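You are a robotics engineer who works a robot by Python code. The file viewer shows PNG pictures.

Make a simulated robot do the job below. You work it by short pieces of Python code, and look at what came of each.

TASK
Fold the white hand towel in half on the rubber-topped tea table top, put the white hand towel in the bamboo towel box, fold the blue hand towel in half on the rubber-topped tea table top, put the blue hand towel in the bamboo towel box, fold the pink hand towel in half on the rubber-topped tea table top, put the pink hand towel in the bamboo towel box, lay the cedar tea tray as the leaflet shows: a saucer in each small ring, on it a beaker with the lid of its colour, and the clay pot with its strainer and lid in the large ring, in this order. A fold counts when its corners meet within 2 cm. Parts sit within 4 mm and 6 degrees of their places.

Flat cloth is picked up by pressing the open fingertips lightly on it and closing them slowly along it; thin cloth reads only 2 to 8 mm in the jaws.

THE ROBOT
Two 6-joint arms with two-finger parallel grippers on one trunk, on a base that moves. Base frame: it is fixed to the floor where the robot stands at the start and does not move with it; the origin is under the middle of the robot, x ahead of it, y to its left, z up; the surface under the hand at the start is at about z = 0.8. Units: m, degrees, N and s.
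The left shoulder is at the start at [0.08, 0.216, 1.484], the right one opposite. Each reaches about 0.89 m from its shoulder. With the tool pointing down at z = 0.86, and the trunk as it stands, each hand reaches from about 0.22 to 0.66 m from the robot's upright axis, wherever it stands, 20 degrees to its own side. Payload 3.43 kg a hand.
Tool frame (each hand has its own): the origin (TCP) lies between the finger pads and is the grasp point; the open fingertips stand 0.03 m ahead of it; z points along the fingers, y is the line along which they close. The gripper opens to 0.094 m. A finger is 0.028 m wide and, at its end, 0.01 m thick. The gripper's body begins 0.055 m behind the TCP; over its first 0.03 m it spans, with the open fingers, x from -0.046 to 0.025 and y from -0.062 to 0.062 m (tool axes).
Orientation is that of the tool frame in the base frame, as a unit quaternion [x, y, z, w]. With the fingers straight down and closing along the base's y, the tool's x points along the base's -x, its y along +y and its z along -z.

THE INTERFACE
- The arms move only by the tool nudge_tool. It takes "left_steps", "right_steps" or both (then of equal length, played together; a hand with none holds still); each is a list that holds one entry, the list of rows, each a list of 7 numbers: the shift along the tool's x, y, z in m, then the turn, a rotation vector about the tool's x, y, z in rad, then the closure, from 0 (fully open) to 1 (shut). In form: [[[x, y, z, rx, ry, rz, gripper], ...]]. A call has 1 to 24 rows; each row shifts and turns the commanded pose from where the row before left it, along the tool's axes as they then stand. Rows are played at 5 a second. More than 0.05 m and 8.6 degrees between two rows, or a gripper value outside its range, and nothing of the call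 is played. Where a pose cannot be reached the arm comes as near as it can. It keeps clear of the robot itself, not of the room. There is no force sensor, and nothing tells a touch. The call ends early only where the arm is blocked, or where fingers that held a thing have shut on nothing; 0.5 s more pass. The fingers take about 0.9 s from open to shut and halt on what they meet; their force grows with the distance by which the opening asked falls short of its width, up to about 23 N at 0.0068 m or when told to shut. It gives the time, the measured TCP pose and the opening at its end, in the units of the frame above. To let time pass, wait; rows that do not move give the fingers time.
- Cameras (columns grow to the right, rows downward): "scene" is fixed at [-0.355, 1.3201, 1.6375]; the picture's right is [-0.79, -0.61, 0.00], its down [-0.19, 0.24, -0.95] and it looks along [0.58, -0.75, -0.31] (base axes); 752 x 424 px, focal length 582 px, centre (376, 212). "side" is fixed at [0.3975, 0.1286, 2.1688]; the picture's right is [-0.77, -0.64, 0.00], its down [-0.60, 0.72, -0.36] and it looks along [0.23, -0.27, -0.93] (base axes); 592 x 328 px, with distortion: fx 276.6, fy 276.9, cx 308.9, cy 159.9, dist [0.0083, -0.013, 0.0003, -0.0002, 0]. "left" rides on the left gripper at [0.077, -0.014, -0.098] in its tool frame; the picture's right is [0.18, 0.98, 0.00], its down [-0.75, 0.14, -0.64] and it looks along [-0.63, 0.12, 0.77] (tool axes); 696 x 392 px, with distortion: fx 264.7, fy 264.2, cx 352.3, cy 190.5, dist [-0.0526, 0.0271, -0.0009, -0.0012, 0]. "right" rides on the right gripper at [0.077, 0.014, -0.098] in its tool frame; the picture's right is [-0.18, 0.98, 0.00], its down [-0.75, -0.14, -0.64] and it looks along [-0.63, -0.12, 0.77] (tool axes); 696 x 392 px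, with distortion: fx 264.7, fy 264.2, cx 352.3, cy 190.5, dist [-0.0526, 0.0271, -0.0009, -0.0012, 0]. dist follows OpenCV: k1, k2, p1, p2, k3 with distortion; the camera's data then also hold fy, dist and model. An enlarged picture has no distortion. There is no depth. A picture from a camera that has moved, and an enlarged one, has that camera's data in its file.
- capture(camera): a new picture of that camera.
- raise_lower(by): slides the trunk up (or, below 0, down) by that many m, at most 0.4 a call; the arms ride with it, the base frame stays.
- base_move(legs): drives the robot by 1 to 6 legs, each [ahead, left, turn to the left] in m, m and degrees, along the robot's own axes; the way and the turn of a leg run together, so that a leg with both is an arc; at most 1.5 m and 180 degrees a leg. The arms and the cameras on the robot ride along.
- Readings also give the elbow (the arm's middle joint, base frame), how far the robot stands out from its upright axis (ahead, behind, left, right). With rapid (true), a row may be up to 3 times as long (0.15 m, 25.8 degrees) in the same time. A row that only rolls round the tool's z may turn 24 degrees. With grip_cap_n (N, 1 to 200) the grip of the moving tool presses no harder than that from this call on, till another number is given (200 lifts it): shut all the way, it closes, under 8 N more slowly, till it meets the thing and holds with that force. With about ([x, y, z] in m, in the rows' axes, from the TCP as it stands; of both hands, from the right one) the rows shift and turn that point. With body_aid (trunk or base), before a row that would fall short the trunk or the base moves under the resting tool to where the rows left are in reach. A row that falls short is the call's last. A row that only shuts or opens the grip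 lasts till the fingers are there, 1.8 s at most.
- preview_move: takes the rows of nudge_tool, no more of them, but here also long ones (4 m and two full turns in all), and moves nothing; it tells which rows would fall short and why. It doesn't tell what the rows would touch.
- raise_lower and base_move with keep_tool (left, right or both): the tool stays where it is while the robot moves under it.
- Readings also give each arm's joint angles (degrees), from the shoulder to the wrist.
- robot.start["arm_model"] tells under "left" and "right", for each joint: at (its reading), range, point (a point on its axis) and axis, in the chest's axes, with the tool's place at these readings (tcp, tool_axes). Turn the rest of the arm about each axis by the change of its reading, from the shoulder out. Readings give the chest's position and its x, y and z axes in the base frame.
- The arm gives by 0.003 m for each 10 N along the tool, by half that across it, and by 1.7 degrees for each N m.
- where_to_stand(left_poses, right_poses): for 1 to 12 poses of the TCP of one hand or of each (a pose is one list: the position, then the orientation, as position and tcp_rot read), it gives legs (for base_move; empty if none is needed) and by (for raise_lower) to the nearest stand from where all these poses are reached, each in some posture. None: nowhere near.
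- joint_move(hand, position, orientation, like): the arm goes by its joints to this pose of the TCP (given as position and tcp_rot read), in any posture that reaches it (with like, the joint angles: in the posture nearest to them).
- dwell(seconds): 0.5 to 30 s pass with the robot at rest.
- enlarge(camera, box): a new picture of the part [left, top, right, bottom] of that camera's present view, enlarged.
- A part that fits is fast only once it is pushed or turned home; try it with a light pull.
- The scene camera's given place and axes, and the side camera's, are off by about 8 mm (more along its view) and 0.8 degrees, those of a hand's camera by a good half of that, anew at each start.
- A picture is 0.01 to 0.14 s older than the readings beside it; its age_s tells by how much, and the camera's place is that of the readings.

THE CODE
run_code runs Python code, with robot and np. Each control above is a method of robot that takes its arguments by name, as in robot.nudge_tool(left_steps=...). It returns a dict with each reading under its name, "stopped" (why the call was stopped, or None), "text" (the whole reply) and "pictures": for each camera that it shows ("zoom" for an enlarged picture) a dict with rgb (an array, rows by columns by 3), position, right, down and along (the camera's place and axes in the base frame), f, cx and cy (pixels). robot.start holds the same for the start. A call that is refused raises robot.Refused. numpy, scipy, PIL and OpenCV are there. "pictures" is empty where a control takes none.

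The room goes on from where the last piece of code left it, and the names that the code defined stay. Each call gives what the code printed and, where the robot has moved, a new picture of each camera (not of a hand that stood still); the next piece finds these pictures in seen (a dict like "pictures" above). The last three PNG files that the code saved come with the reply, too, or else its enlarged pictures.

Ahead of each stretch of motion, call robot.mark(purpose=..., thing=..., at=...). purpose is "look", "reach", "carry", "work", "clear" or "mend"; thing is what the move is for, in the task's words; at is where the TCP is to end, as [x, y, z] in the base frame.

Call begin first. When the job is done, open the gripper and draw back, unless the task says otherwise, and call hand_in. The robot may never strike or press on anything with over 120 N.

Request:
begin()

```text
The code runs in /workdir/runs/start0.
clock: 0.0
left_position: [0.6285, 0.1088, 1.1179]
left_tcp_rot: [0.0, 1.0, 0.0, 0.0]
left_opening: 0.094
left_joint angles: [-11.0, 38.6, 0.0, 76.3, 0.0, -114.9, 11.0]
left_elbow: [0.33, 0.167, 1.223]
right_position: [0.4719, -0.3699, 1.0151]
right_tcp_rot: [-0.003, 1.0, -0.002, -0.001]
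right_opening: 0.094
right_joint angles: [21.4, 12.1, 0.0, 99.6, -0.2, -111.8, -21.9]
right_elbow: [0.185, -0.257, 1.137]
trunk travel left (down, up): [-0.815, 0.025]
robot x, y, heading: [-0.0025, 0.0049, 0.2]
stands out: [0.68, 0.33, 0.3, 0.43]
chest position: [0.0004, -0.0001, 1.4834]
chest axes: [[1.0, 0.0, -0.0003], [0.0, 1.0, 0.0001], [0.0003, -0.0001, 1.0]]
at 0 s; pictures: scene, right, left, side
```

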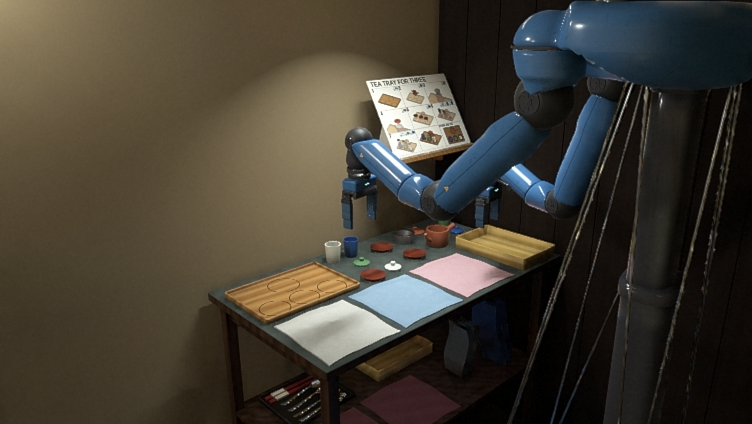

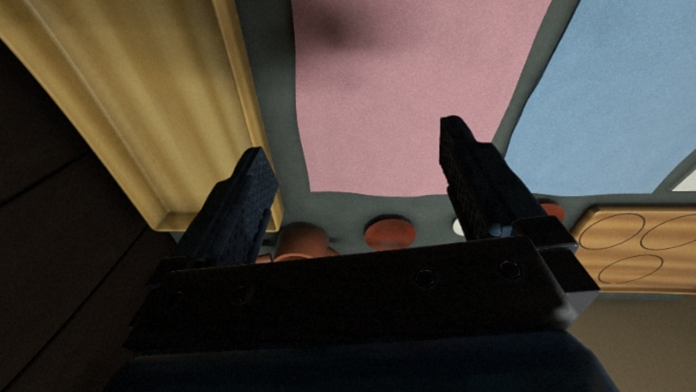

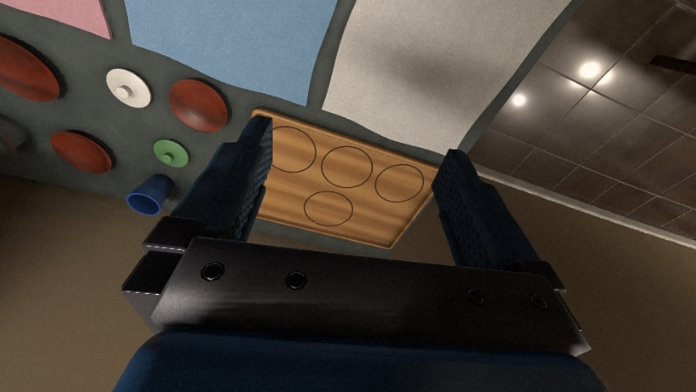

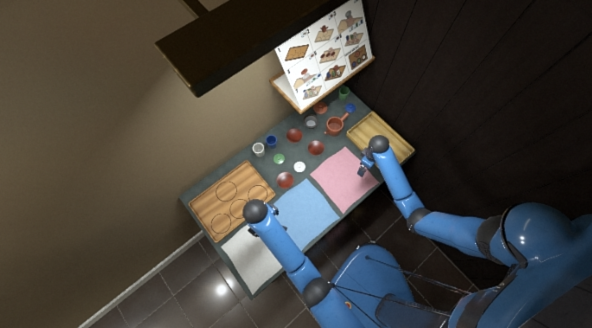

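```python
import numpy as np, cv2, json
from PIL import Image
print(robot.start.keys())
print(robot.start['text'])
print(json.dumps(robot.start['arm_model'],default=str))
def save(p,name):
    Image.fromarray(p['rgb']).save(name)
r=robot.enlarge(camera='scene',box=[360,65,480,170]); print(r.keys()); p=r['pictures']['zoom']; print({k:v for k,v in p.items() if k!='rgb'},p['rgb'].shape); save(p,'leaf1.png')
r=robot.enlarge(camera='side',box=[270,0,380,115]); p=r['pictures']['zoom']; save(p,'leaf2.png')
r=robot.enlarge(camera='scene',box=[310,205,480,295]); p=r['pictures']['zoom']; save(p,'parts.png')
```

```text
dict_keys(['stopped', 'text', 'clock', 'left_position', 'left_tcp_rot', 'left_opening', 'left_joint angles', 'left_elbow', 'right_position', 'right_tcp_rot', 'right_opening', 'right_joint angles', 'right_elbow', 'trunk travel left (down, up)', 'robot x, y, heading', 'stands out', 'chest position', 'chest axes', 'pictures', 'arm_model'])
clock: 0.0
left_position: [0.6285, 0.1088, 1.1179]
left_tcp_rot: [0.0, 1.0, 0.0, 0.0]
left_opening: 0.094
left_joint angles: [-11.0, 38.6, 0.0, 76.3, 0.0, -114.9, 11.0]
left_elbow: [0.33, 0.167, 1.223]
right_position: [0.4719, -0.3699, 1.0151]
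right_tcp_rot: [-0.003, 1.0, -0.002, -0.001]
right_opening: 0.094
right_joint angles: [21.4, 12.1, 0.0, 99.6, -0.2, -111.8, -21.9]
right_elbow: [0.185, -0.257, 1.137]
trunk travel left (down, up): [-0.815, 0.025]
robot x, y, heading: [-0.0025, 0.0049, 0.2]
stands out: [0.68, 0.33, 0.3, 0.43]
chest position: [0.0004, -0.0001, 1.4834]
chest axes: [[1.0, 0.0, -0.0003], [0.0, 1.0, 0.0001], [0.0003, -0.0001, 1.0]]
{"left": {"at": [-11.03, 38.55, 0.0, 76.33, -0.03, -114.87, 10.99], "range": [[-107.0, 107.0], [-66.0, 124.0], [0.0, 0.0], [2.0, 147.0], [-164.0, 164.0], [-115.0, 115.0], [-172.0, 172.0]], "point": [[0.0796, 0.2157, 0.1021], [0.0796, 0.2157, 0.0002], [0.1461, 0.2027, -0.0848], [0.3298, 0.167, -0.2601], [0.4356, 0.1464, -0.2509], [0.6278, 0.1089, -0.1599], [0.6279, 0.1089, -0.2299]], "axis": [[-0.0003, 0.0001, 1.0], [-0.1912, -0.9815, 0.0], [0.0, 0.0, 0.0], [-0.1912, -0.9815, 0.0], [-0.8903, 0.1735, -0.4211], [-0.191, -0.9816, -0.0005], [-0.0006, -0.0004, 1.0]], "slides": [false, false, false, false, false, false, false], "tcp": [0.6279, 0.109, -0.3649], "tool_axes": [[-1.0, 0.0003, -0.0006], [0.0003, 1.0, 0.0004], [0.0006, 0.0004, -1.0]]}, "right": {"at": [21.4, 12.15, 0.0, 99.61, -0.21, -111.81, -21.92], "range": [[-107.0, 107.0], [-66.0, 124.0], [0.0, 0.0], [2.0, 147.0], [-164.0, 164.0], [-115.0, 115.0], [-172.0, 172.0]], "point": [[0.0796, -0.2155, 0.1021], [0.0796, -0.2155, 0.0002], [0.1009, -0.2239, -0.106], [0.1844, -0.2566, -0.3463], [0.285, -0.296, -0.3429], [0.4718, -0.3692, -0.2628], [0.4716, -0.3694, -0.3328]], "axis": [[0.0003, -0.0001, -1.0], [-0.3649, -0.9311, 0.0], [0.0, 0.0, 0.0], [-0.3649, -0.9311, 0.0], [0.8646, -0.3388, 0.371], [-0.3661, -0.9306, 0.0034], [-0.0018, -0.003, -1.0]], "slides": [false, false, false, false, false, false, false], "tcp":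 [0.4714, -0.3698, -0.4678], "tool_axes": [[-1.0, -0.0077, 0.0018], [-0.0077, 1.0, -0.003], [-0.0018, -0.003, -1.0]]}}
dict_keys(['stopped', 'text', '4.04 times; it has an f, cx and cy of its own', 'pictures'])
{'position': array([-0.355 ,  1.3201,  1.6375]), 'right': array([-0.7923, -0.6101,  0.    ]), 'down': array([-0.1884,  0.2446, -0.9512]), 'along': array([ 0.5803, -0.7536, -0.3087]), 'f': 2352.1, 'cx': 198.3, 'cy': 593.6, 'age_s': 0.11} (424, 752, 3)
at 0 s; pictures: leaf1.png, leaf2.png, parts.png
```

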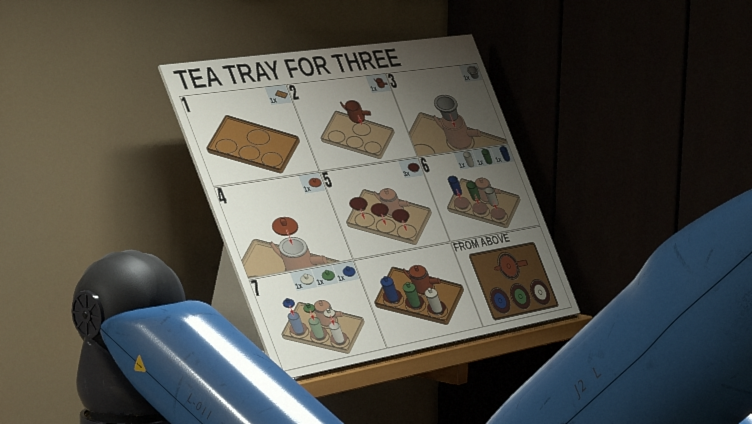

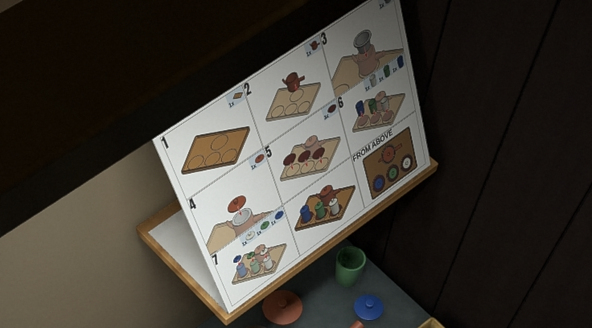

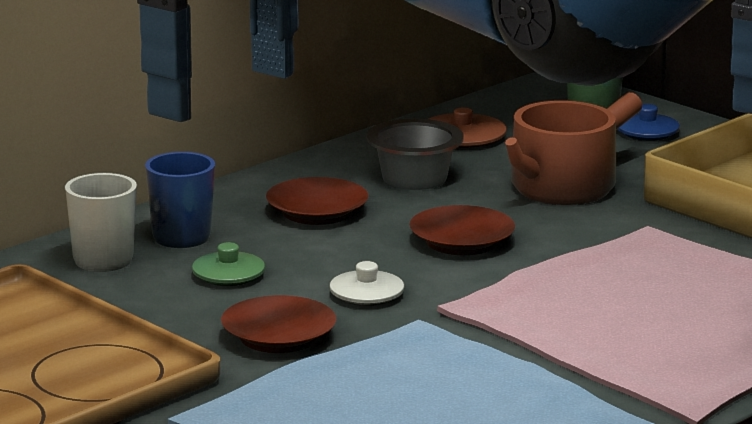

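```python
def zoom(cam,box,name=None):
    r=robot.enlarge(camera=cam,box=[int(b) for b in box]); p=r['pictures']['zoom']
    if name: save(p,name)
    return p
Z={}
Z['a']=zoom('scene',[430,115,480,150],'leaf1.png')
Z['b']=zoom('scene',[385,115,445,160],'leaf2.png')
Z['c']=zoom('scene',[395,78,465,125],'leaf3.png')
```

```text
at 0 s; pictures: leaf1.png, leaf2.png, leaf3.png
```

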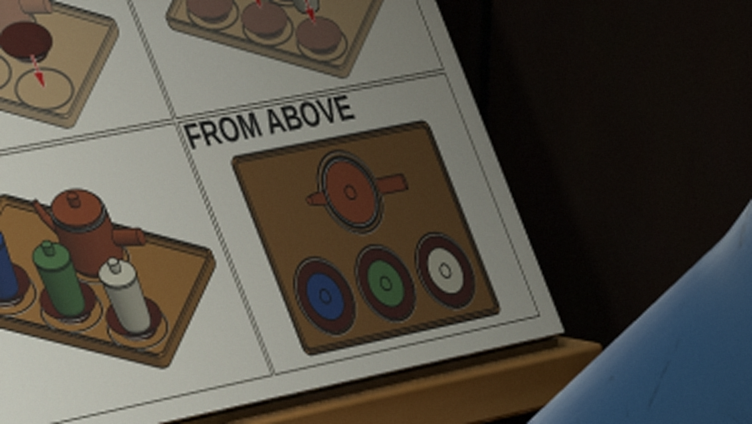

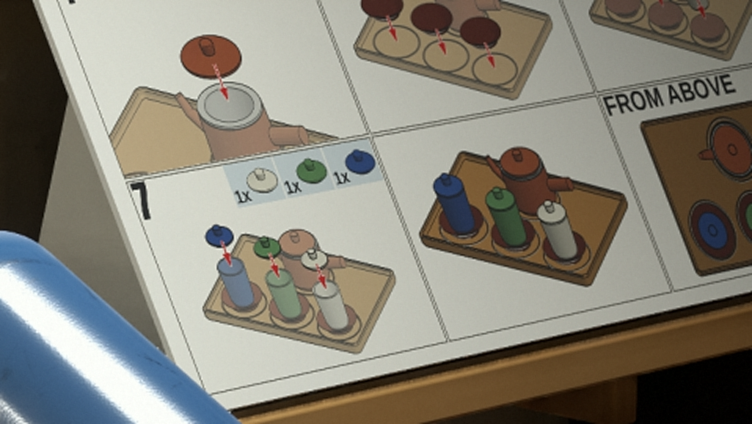

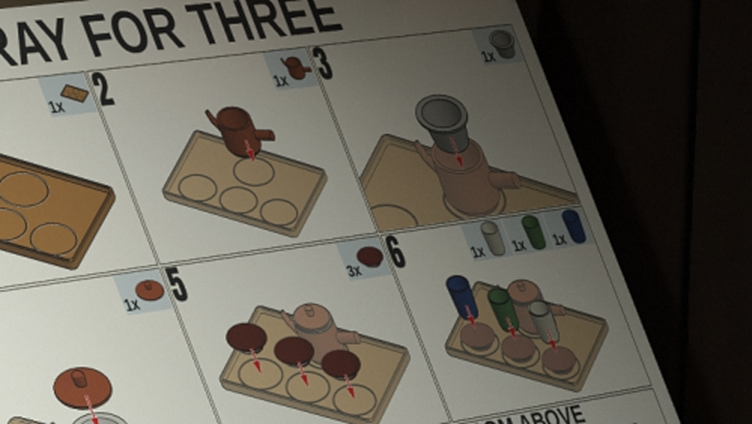

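```python
Z['s1']=zoom('side',[180,140,330,300],'a.png')
Z['s2']=zoom('side',[240,80,420,200],'b.png')
Z['s3']=zoom('scene',[200,210,570,380],'c.png')
for k in ['s1','s2','s3']: print({kk:v for kk,v in Z[k].items() if kk!='rgb'},Z[k]['rgb'].shape)
for k,p in robot.start['pictures'].items(): print(k,{kk:v for kk,v in p.items() if kk!='rgb'})
```

```text
{'position': array([0.3975, 0.1286, 2.1688]), 'right': array([-0.7668, -0.6419,  0.    ]), 'down': array([-0.5999,  0.7166, -0.3559]), 'along': array([ 0.2284, -0.2729, -0.9345]), 'f': 568.8, 'cx': 406.7, 'cy': 40.8, 'age_s': 0.078} (328, 592, 3)
{'position': array([0.3975, 0.1286, 2.1688]), 'right': array([-0.7668, -0.6419,  0.    ]), 'down': array([-0.5999,  0.7166, -0.3559]), 'along': array([ 0.2284, -0.2729, -0.9345]), 'f': 757.3, 'cx': 238.1, 'cy': 218.4, 'age_s': 0.078} (328, 592, 3)
{'position': array([-0.355 ,  1.3201,  1.6375]), 'right': array([-0.7923, -0.6101,  0.    ]), 'down': array([-0.1884,  0.2446, -0.9512]), 'along': array([ 0.5803, -0.7536, -0.3087]), 'f': 1183.8, 'cx': 357.7, 'cy': 43.3, 'age_s': 0.11} (424, 752, 3)
scene {'position': array([-0.355 ,  1.3201,  1.6375]), 'right': array([-0.7923, -0.6101,  0.    ]), 'down': array([-0.1884,  0.2446, -0.9512]), 'along': array([ 0.5803, -0.7536, -0.3087]), 'f': 582.5, 'cx': 376.0, 'cy': 212.0, 'age_s': 0.11}
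right {'position': array([ 0.3953, -0.3556,  1.1117]), 'right': array([ 0.1774,  0.9842, -0.0038]), 'down': array([ 0.7561, -0.1337,  0.6406]), 'along': array([ 0.6299, -0.1165, -0.7679]), 'f': 264.7, 'cx': 352.3, 'cy': 190.5, 'fy': 264.2, 'dist': array([-0.0526,  0.0271, -0.0009, -0.0012,  0.    ]), 'model': 'radial', 'age_s': 0.025}
left {'position': array([0.551 , 0.0952, 1.2152]), 'right': array([-0.183 ,  0.9831,  0.    ]), 'down': array([0.7539, 0.1403, 0.6418]), 'along': array([ 0.631 ,  0.1175, -0.7668]), 'f': 264.7, 'cx': 352.3, 'cy': 190.5, 'fy': 264.2, 'dist': array([-0.0526,  0.0271, -0.0009, -0.0012,  0.    ]), 'model': 'radial', 'age_s': 0.05}
side {'position': array([0.3975, 0.1286, 2.1688]), 'right': array([-0.7668, -0.6419,  0.    ]), 'down': array([-0.5999,  0.7166, -0.3559]), 'along': array([ 0.2284, -0.2729, -0.9345]), 'f': 276.6, 'cx': 308.9, 'cy': 159.9, 'fy': 276.9, 'dist': array([ 0.0083, -0.013 ,  0.0003, -0.0002,  0.    ]), 'model': 'radial', 'age_s': 0.078}
at 0 s; pictures: a.png, b.png, c.png
```

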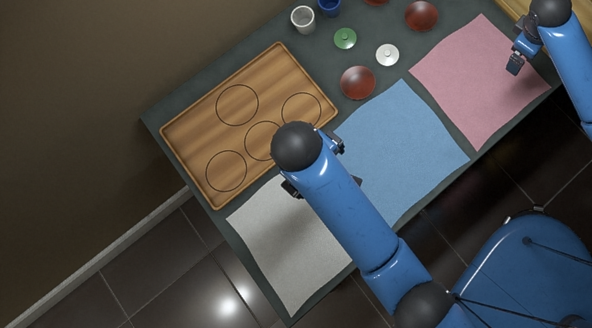

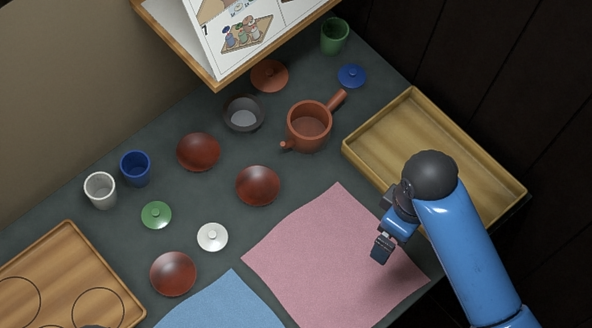

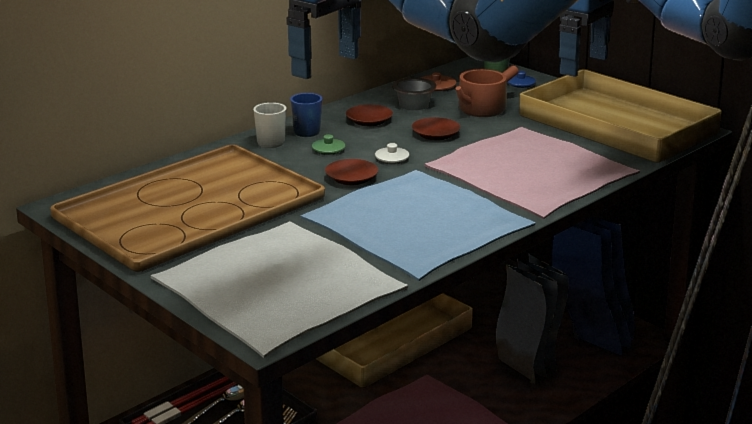

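```python
from scipy.spatial.transform import Rotation as Rot
from scipy.optimize import least_squares
def camR(p): return np.array([p['right'],p['down'],p['along']],float)
def Kd(p):
    K=np.array([[p['f'],0,p['cx']],[0,p.get('fy',p['f']),p['cy']],[0,0,1.]]); d=np.array(p.get('dist',np.zeros(5)),float); return K,d
def proj(p,X):
    X=np.atleast_2d(np.array(X,float)); Xc=(X-p['position'])@camR(p).T
    K,d=Kd(p); x=Xc[:,0]/Xc[:,2]; y=Xc[:,1]/Xc[:,2]; r2=x*x+y*y
    rad=1+d[0]*r2+d[1]*r2**2+d[4]*r2**3
    xd=x*rad+2*d[2]*x*y+d[3]*(r2+2*x*x); yd=y*rad+d[2]*(r2+2*y*y)+2*d[3]*x*y
    return np.stack([K[0,0]*xd+K[0,2],K[1,1]*yd+K[1,2]],1)
def ray(p,uv):
    K,d=Kd(p); uv=np.atleast_2d(np.array(uv,float))
    n=cv2.undistortPointsIter(uv.reshape(-1,1,2),K,d,None,None,(3,50,1e-10)).reshape(-1,2)
    v=np.c_[n,np.ones(len(n))]@camR(p); return v/np.linalg.norm(v,axis=1,keepdims=True)
def back(p,uv,z):
    v=ray(p,uv); t=(z-p['position'][2])/v[:,2]; return p['position']+v*t[:,None]
def tri(obs):
    A=np.zeros((3,3));b=np.zeros(3);L=[]
    for p,uv in obs:
        v=ray(p,uv)[0]; M=np.eye(3)-np.outer(v,v); A+=M; b+=M@p['position']; L.append((M,p['position']))
    X=np.linalg.solve(A,b); return X,[float(np.linalg.norm(M@(X-c))) for M,c in L]
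def ortho(p,z,xr,yr,res=0.001,grid=0.05):
    xs=np.arange(xr[1],xr[0],-res); ys=np.arange(yr[1],yr[0],-res)
    YY,XX=np.meshgrid(ys,xs); P=np.c_[XX.ravel(),YY.ravel(),np.full(XX.size,z)]
    uv=proj(p,P).astype(np.float32); depth=(P-p['position'])@np.array(p['along']); uv[depth<0.01]=-10
    im=cv2.remap(p['rgb'],uv[:,0].reshape(XX.shape),uv[:,1].reshape(XX.shape),cv2.INTER_CUBIC)
    if grid:
        ov=im.copy()
        for x in np.arange(np.ceil(xr[0]/grid)*grid,xr[1],grid):
            r=int(round((xr[1]-x)/res)); cv2.line(ov,(0,r),(im.shape[1],r),(255,255,0),1)
        for y in np.arange(np.ceil(yr[0]/grid)*grid,yr[1],grid):
            c=int(round((yr[1]-y)/res)); cv2.line(ov,(c,0),(c,im.shape[0]),(255,255,0),1)
        im=cv2.addWeighted(ov,0.25,im,0.75,0)
        for x in np.arange(np.ceil(xr[0]/grid)*grid,xr[1],grid):
            r=int(round((xr[1]-x)/res)); cv2.putText(im,'%.2f'%x,(0,r-2),0,0.35,(255,255,0),1)
        for y in np.arange(np.ceil(yr[0]/grid)*grid,yr[1],grid):
            c=int(round((yr[1]-y)/res)); cv2.putText(im,'%.2f'%y,(c+1,10),0,0.35,(255,255,0),1)
    return im
def gam(im,g=0.6): return (255*(im/255.)**g).astype(np.uint8)
def sv(im,name): Image.fromarray(im).save(name)
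S0=robot.start['pictures']
sv(ortho(S0['side'],0.8,(0.25,1.0),(-0.8,0.5)),'a.png')
sv(ortho(Z['s3'],0.8,(0.25,1.0),(-0.8,0.5)),'b.png')
a=ortho(S0['left'],0.8,(0.25,1.0),(-0.8,0.5)); b=ortho(S0['right'],0.8,(0.25,1.0),(-0.8,0.5))
sv(np.vstack([a,b]),'c.png')
```

```text
at 0 s; pictures: a.png, b.png, c.png
```

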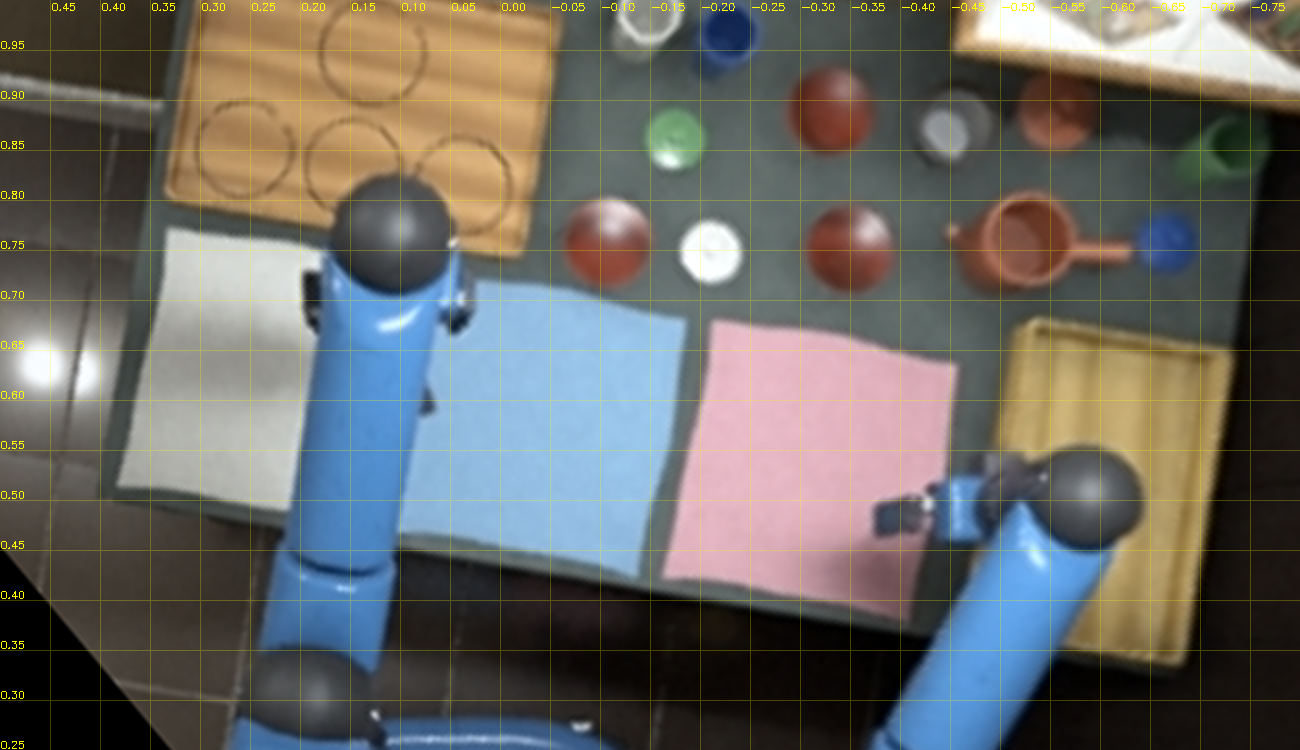

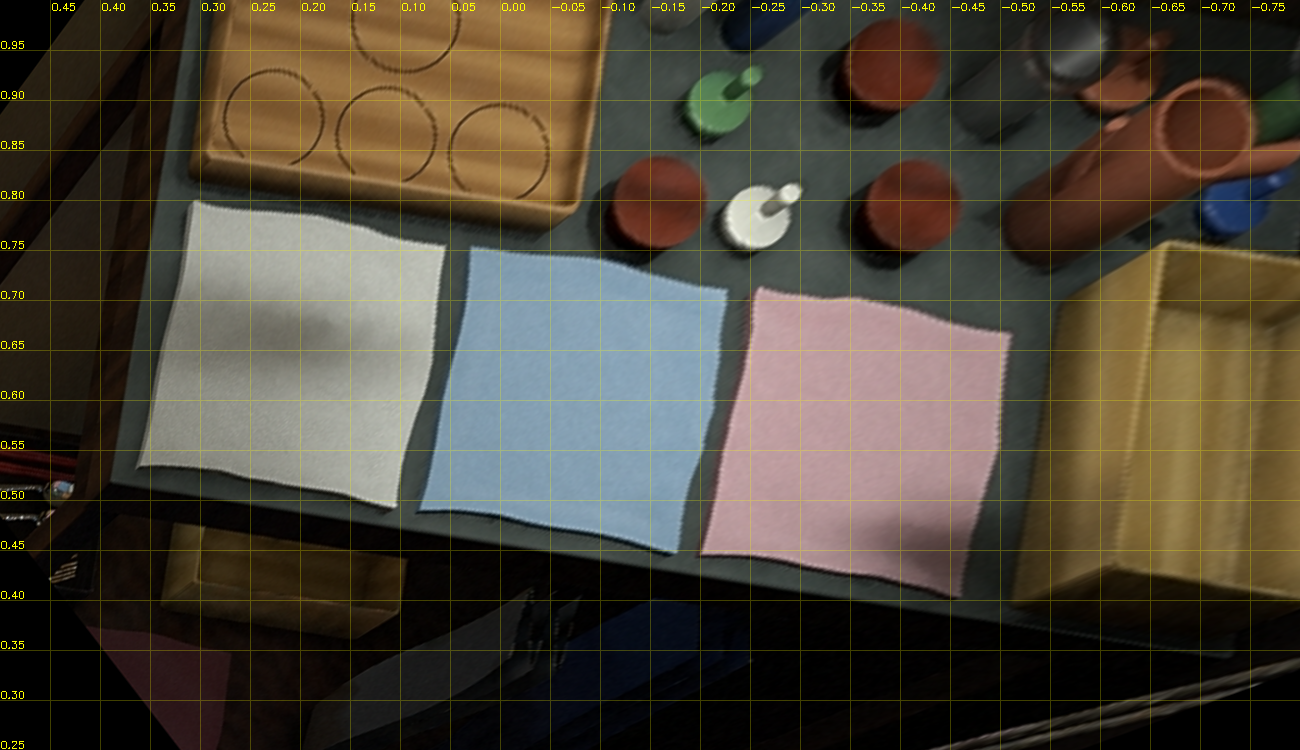

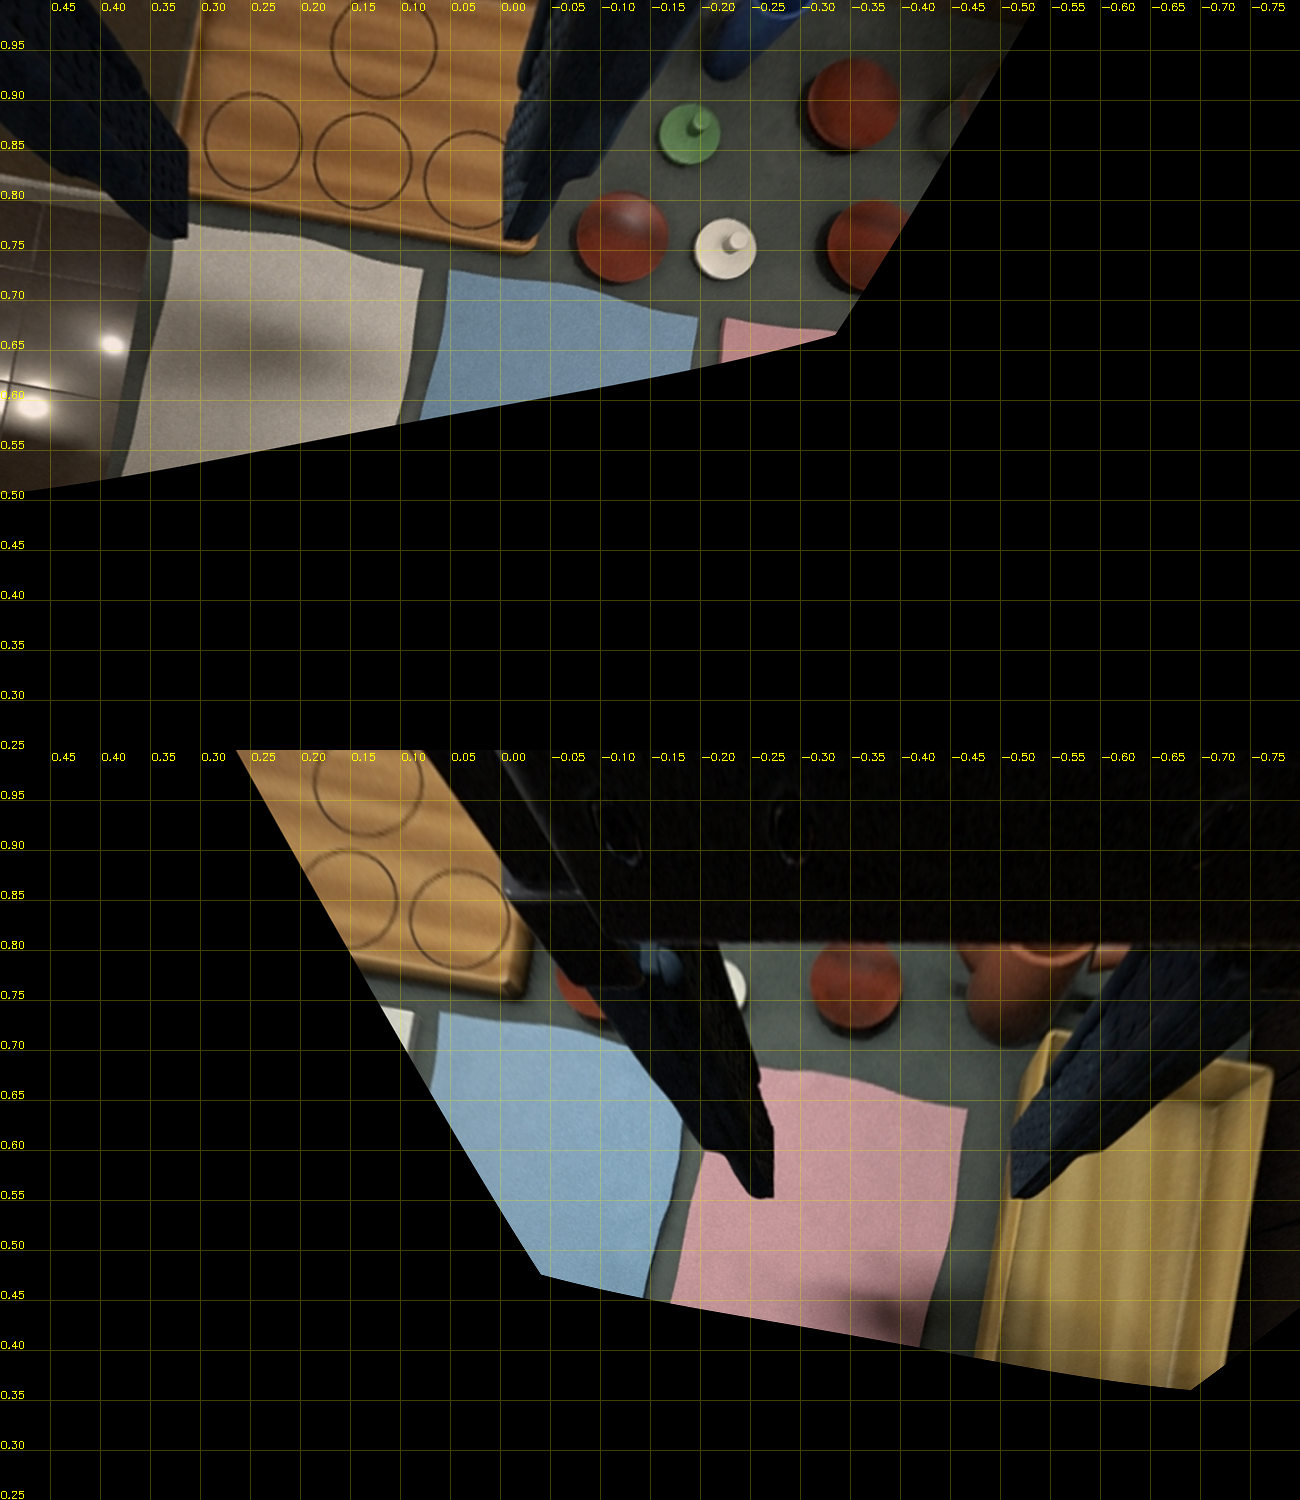

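```python
def zoomat(cam,X,w,p0=None):
    p0=p0 or CUR[cam]
    uv=proj(p0,X)[0]; H,W=p0['rgb'].shape[:2]; h=w*H/W
    l=np.clip(uv[0]-w/2,0,W-w); t=np.clip(uv[1]-h/2,0,H-h)
    return zoom(cam,[l,t,l+w,t+h])
CUR=dict(S0)
p=zoom('scene',[265,290,405,370],'a.png'); Z['w']=p
p=zoom('scene',[400,150,752,424]); sv(gam(p['rgb'],0.45),'b.png'); Z['wall']=p
sv(cv2.resize(gam(S0['side']['rgb'],0.45),None,fx=2,fy=2,interpolation=cv2.INTER_CUBIC),'c.png')
```

```text
at 0 s; pictures: a.png, b.png, c.png
```

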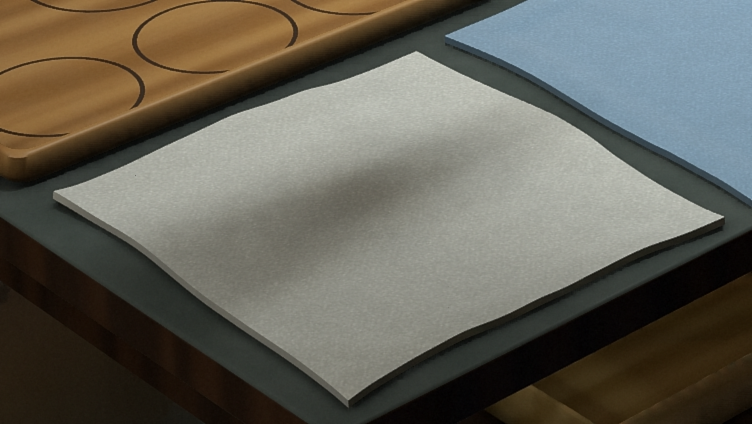

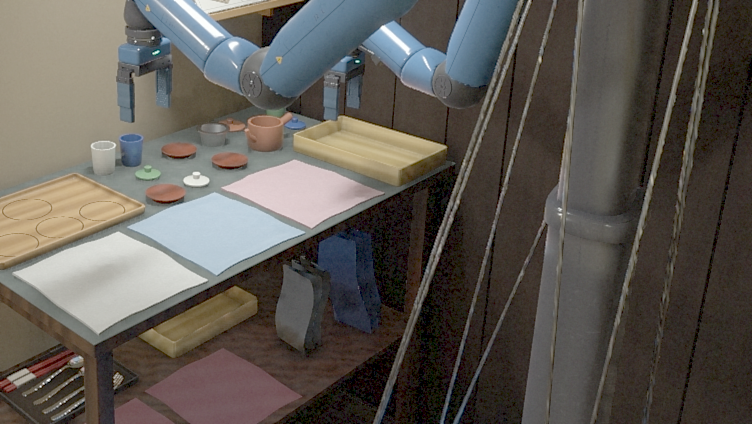

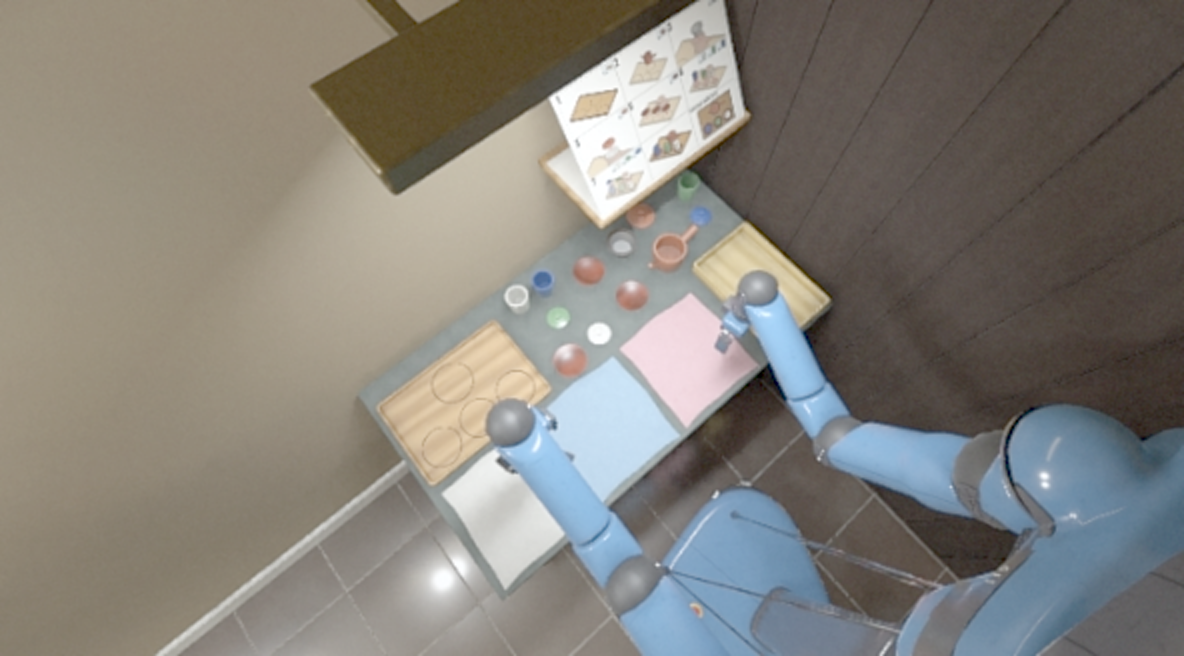

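```python
import time
SZ={'scene':(752,424),'side':(592,328),'left':(696,392),'right':(696,392)}
def hires(cam,box,s=4):
    W,H=SZ[cam]; tw=W/s; th=H/s
    l,t,r,b=box
    nx=max(1,int(np.ceil((r-l-tw)/(tw*0.85)))+1); ny=max(1,int(np.ceil((b-t-th)/(th*0.85)))+1)
    ls=np.linspace(l,r-tw,nx) if nx>1 else [np.clip((l+r-tw)/2,0,W-tw)]
    ts=np.linspace(t,b-th,ny) if ny>1 else [np.clip((t+b-th)/2,0,H-th)]
    tiles=[zoom(cam,[round(a),round(c),min(W,round(a+tw)),min(H,round(c+th))]) for c in ts for a in ls]
    f=float(np.median([q['f'] for q in tiles]))
    x0=min(-q['cx']/q['f'] for q in tiles); x1=max((W-q['cx'])/q['f'] for q in tiles)
    y0=min(-q['cy']/q['f'] for q in tiles); y1=max((H-q['cy'])/q['f'] for q in tiles)
    cx=-x0*f; cy=-y0*f; OW=int((x1-x0)*f); OH=int((y1-y0)*f)
    acc=np.zeros((OH,OW,3),np.float32); wt=np.zeros((OH,OW),np.float32)
    wx=np.minimum(np.arange(W)+1,W-np.arange(W)); wy=np.minimum(np.arange(H)+1,H-np.arange(H)); w0=np.minimum(np.minimum(wx[None],wy[:,None]),30).astype(np.float32)
    for q in tiles:
        k=f/q['f']; M=np.array([[k,0,cx-k*q['cx']],[0,k,cy-k*q['cy']]])
        w=cv2.warpAffine(w0,M,(OW,OH)); acc+=cv2.warpAffine(q['rgb'].astype(np.float32),M,(OW,OH),flags=cv2.INTER_CUBIC,borderMode=cv2.BORDER_REPLICATE)*w[...,None]; wt+=w
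    out={k:tiles[0][k] for k in ['position','right','down','along']}; out.update(f=f,cx=cx,cy=cy,rgb=np.clip(acc/np.maximum(wt,1e-6)[...,None],0,255).astype(np.uint8),cam=cam)
    return out
t0=time.time()
H0={}
H0['scene']=hires('scene',[200,160,570,380],5)
H0['side']=hires('side',[170,50,430,305],5)
H0['left']=hires('left',[0,0,600,280],2.5)
H0['right']=hires('right',[100,0,696,310],2.5)
print(time.time()-t0,[(k,v['rgb'].shape,v['f']) for k,v in H0.items()])
sv(H0['scene']['rgb'],'a.png'); sv(H0['side']['rgb'],'b.png'); sv(H0['left']['rgb'],'c.png')
```

```text
24.360322952270508 [('scene', (1097, 1849, 3), 2905.5), ('side', (1268, 1300, 3), 1379.5), ('left', (696, 1483, 3), 638.5999999999999), ('right', (772, 1477, 3), 639.1)]
at 0 s; pictures: a.png, b.png, c.png
```

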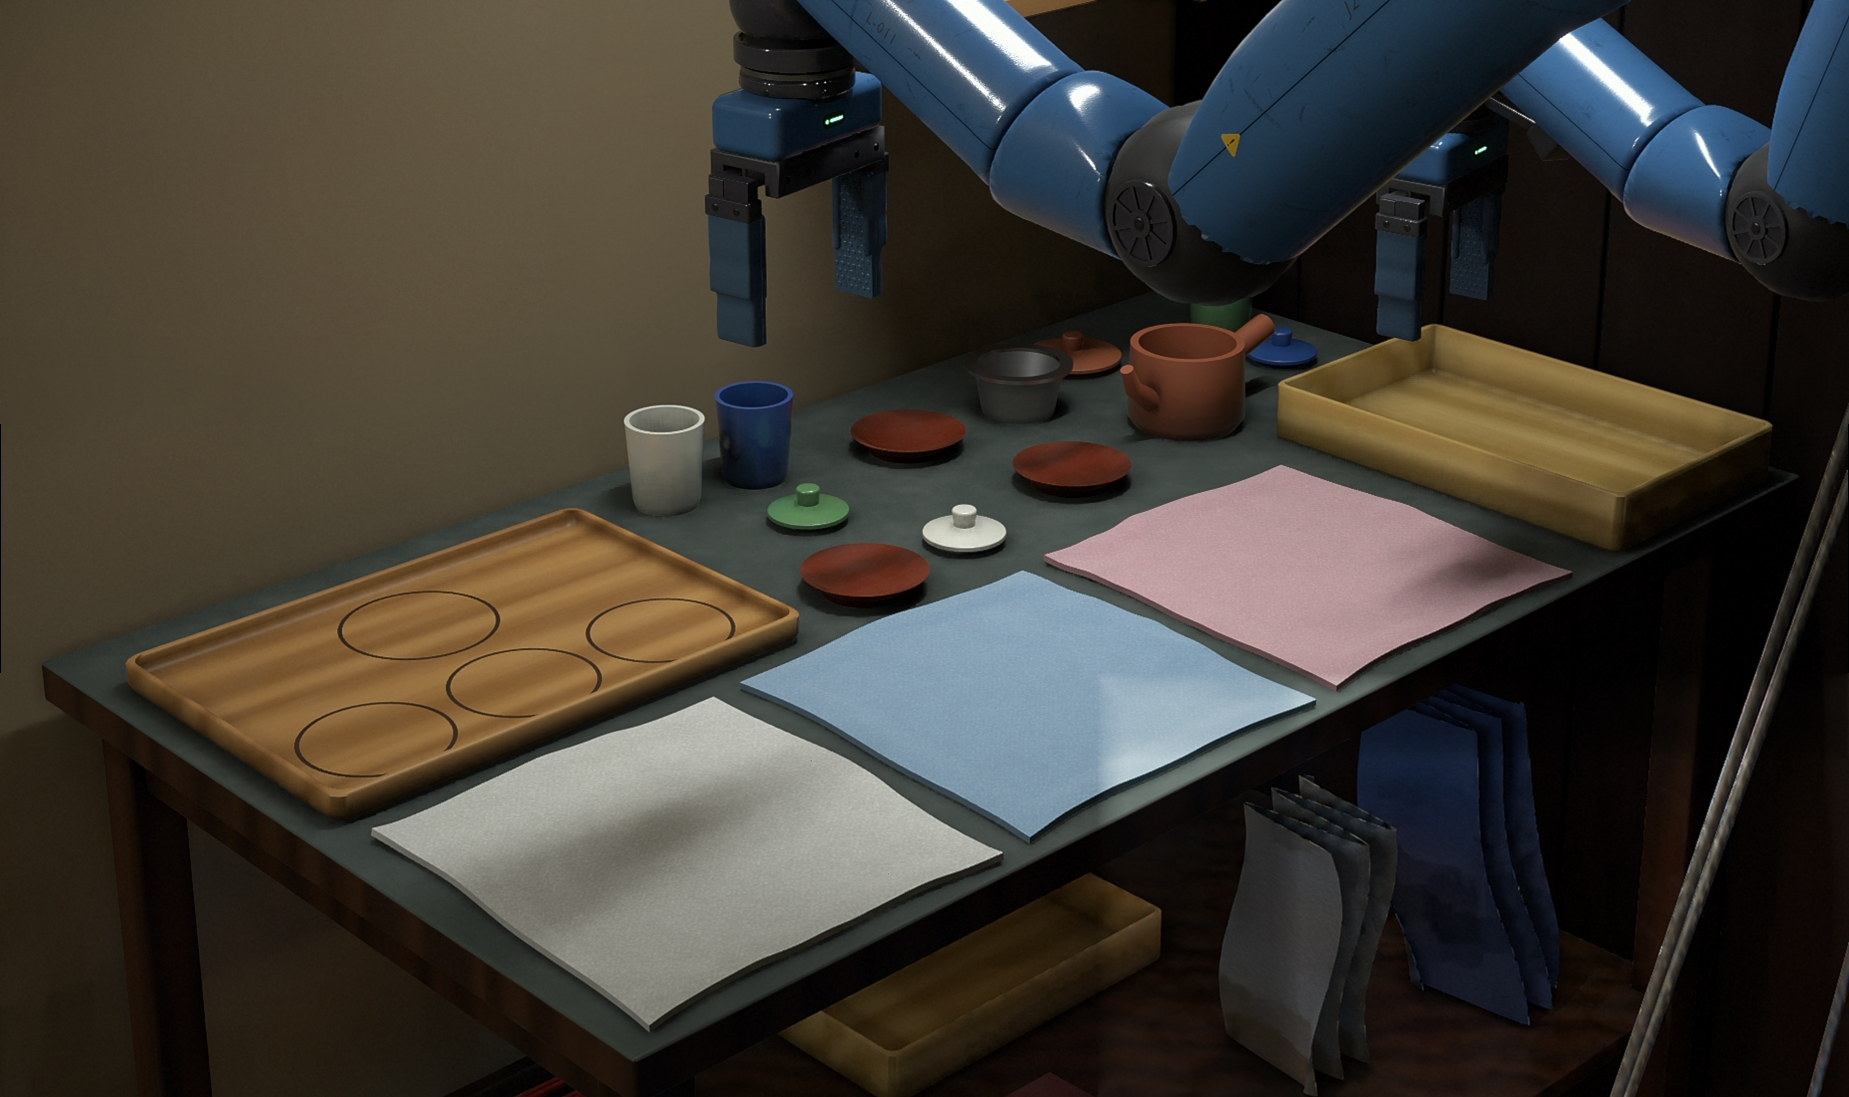

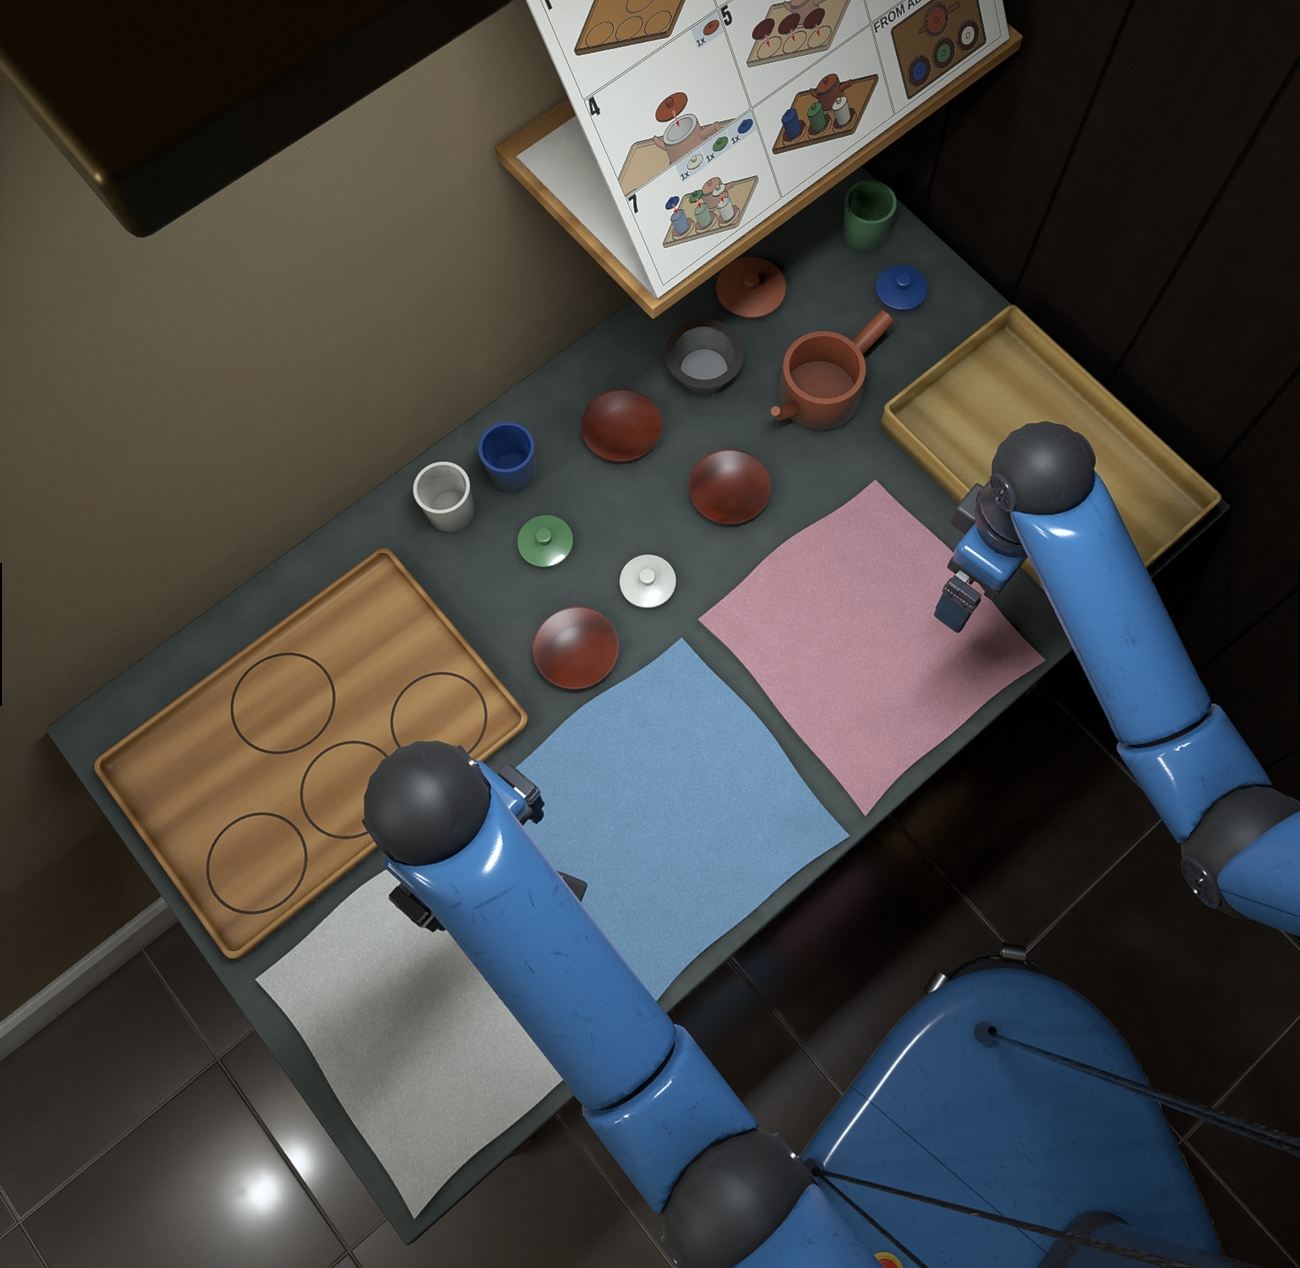

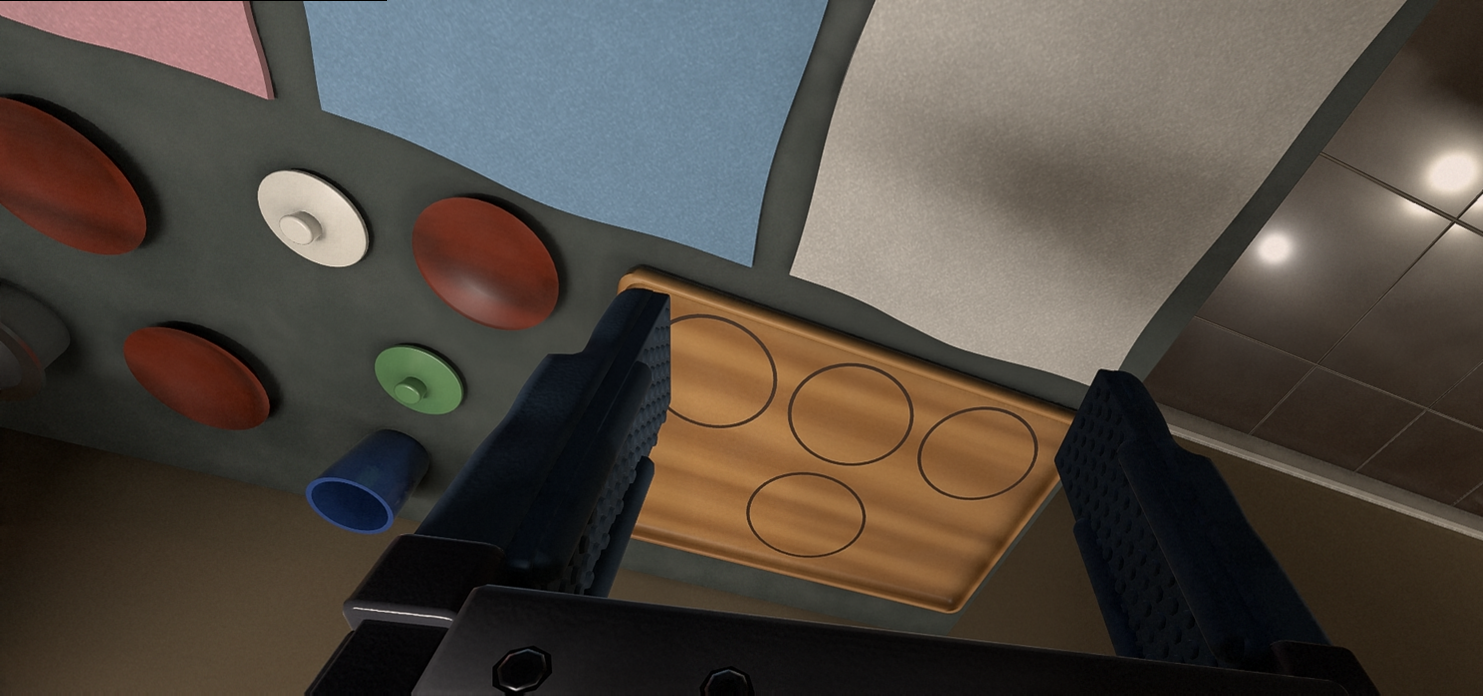

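```python
sv(gam(H0['right']['rgb'],0.7),'a.png')
sv(gam(Z['a']['rgb'],0.7),'b.png')
Z['shelf']=zoom('scene',[355,65,500,180]); sv(gam(Z['shelf']['rgb'],0.6),'b.png')
```

```text
at 0 s; pictures: a.png, b.png
```

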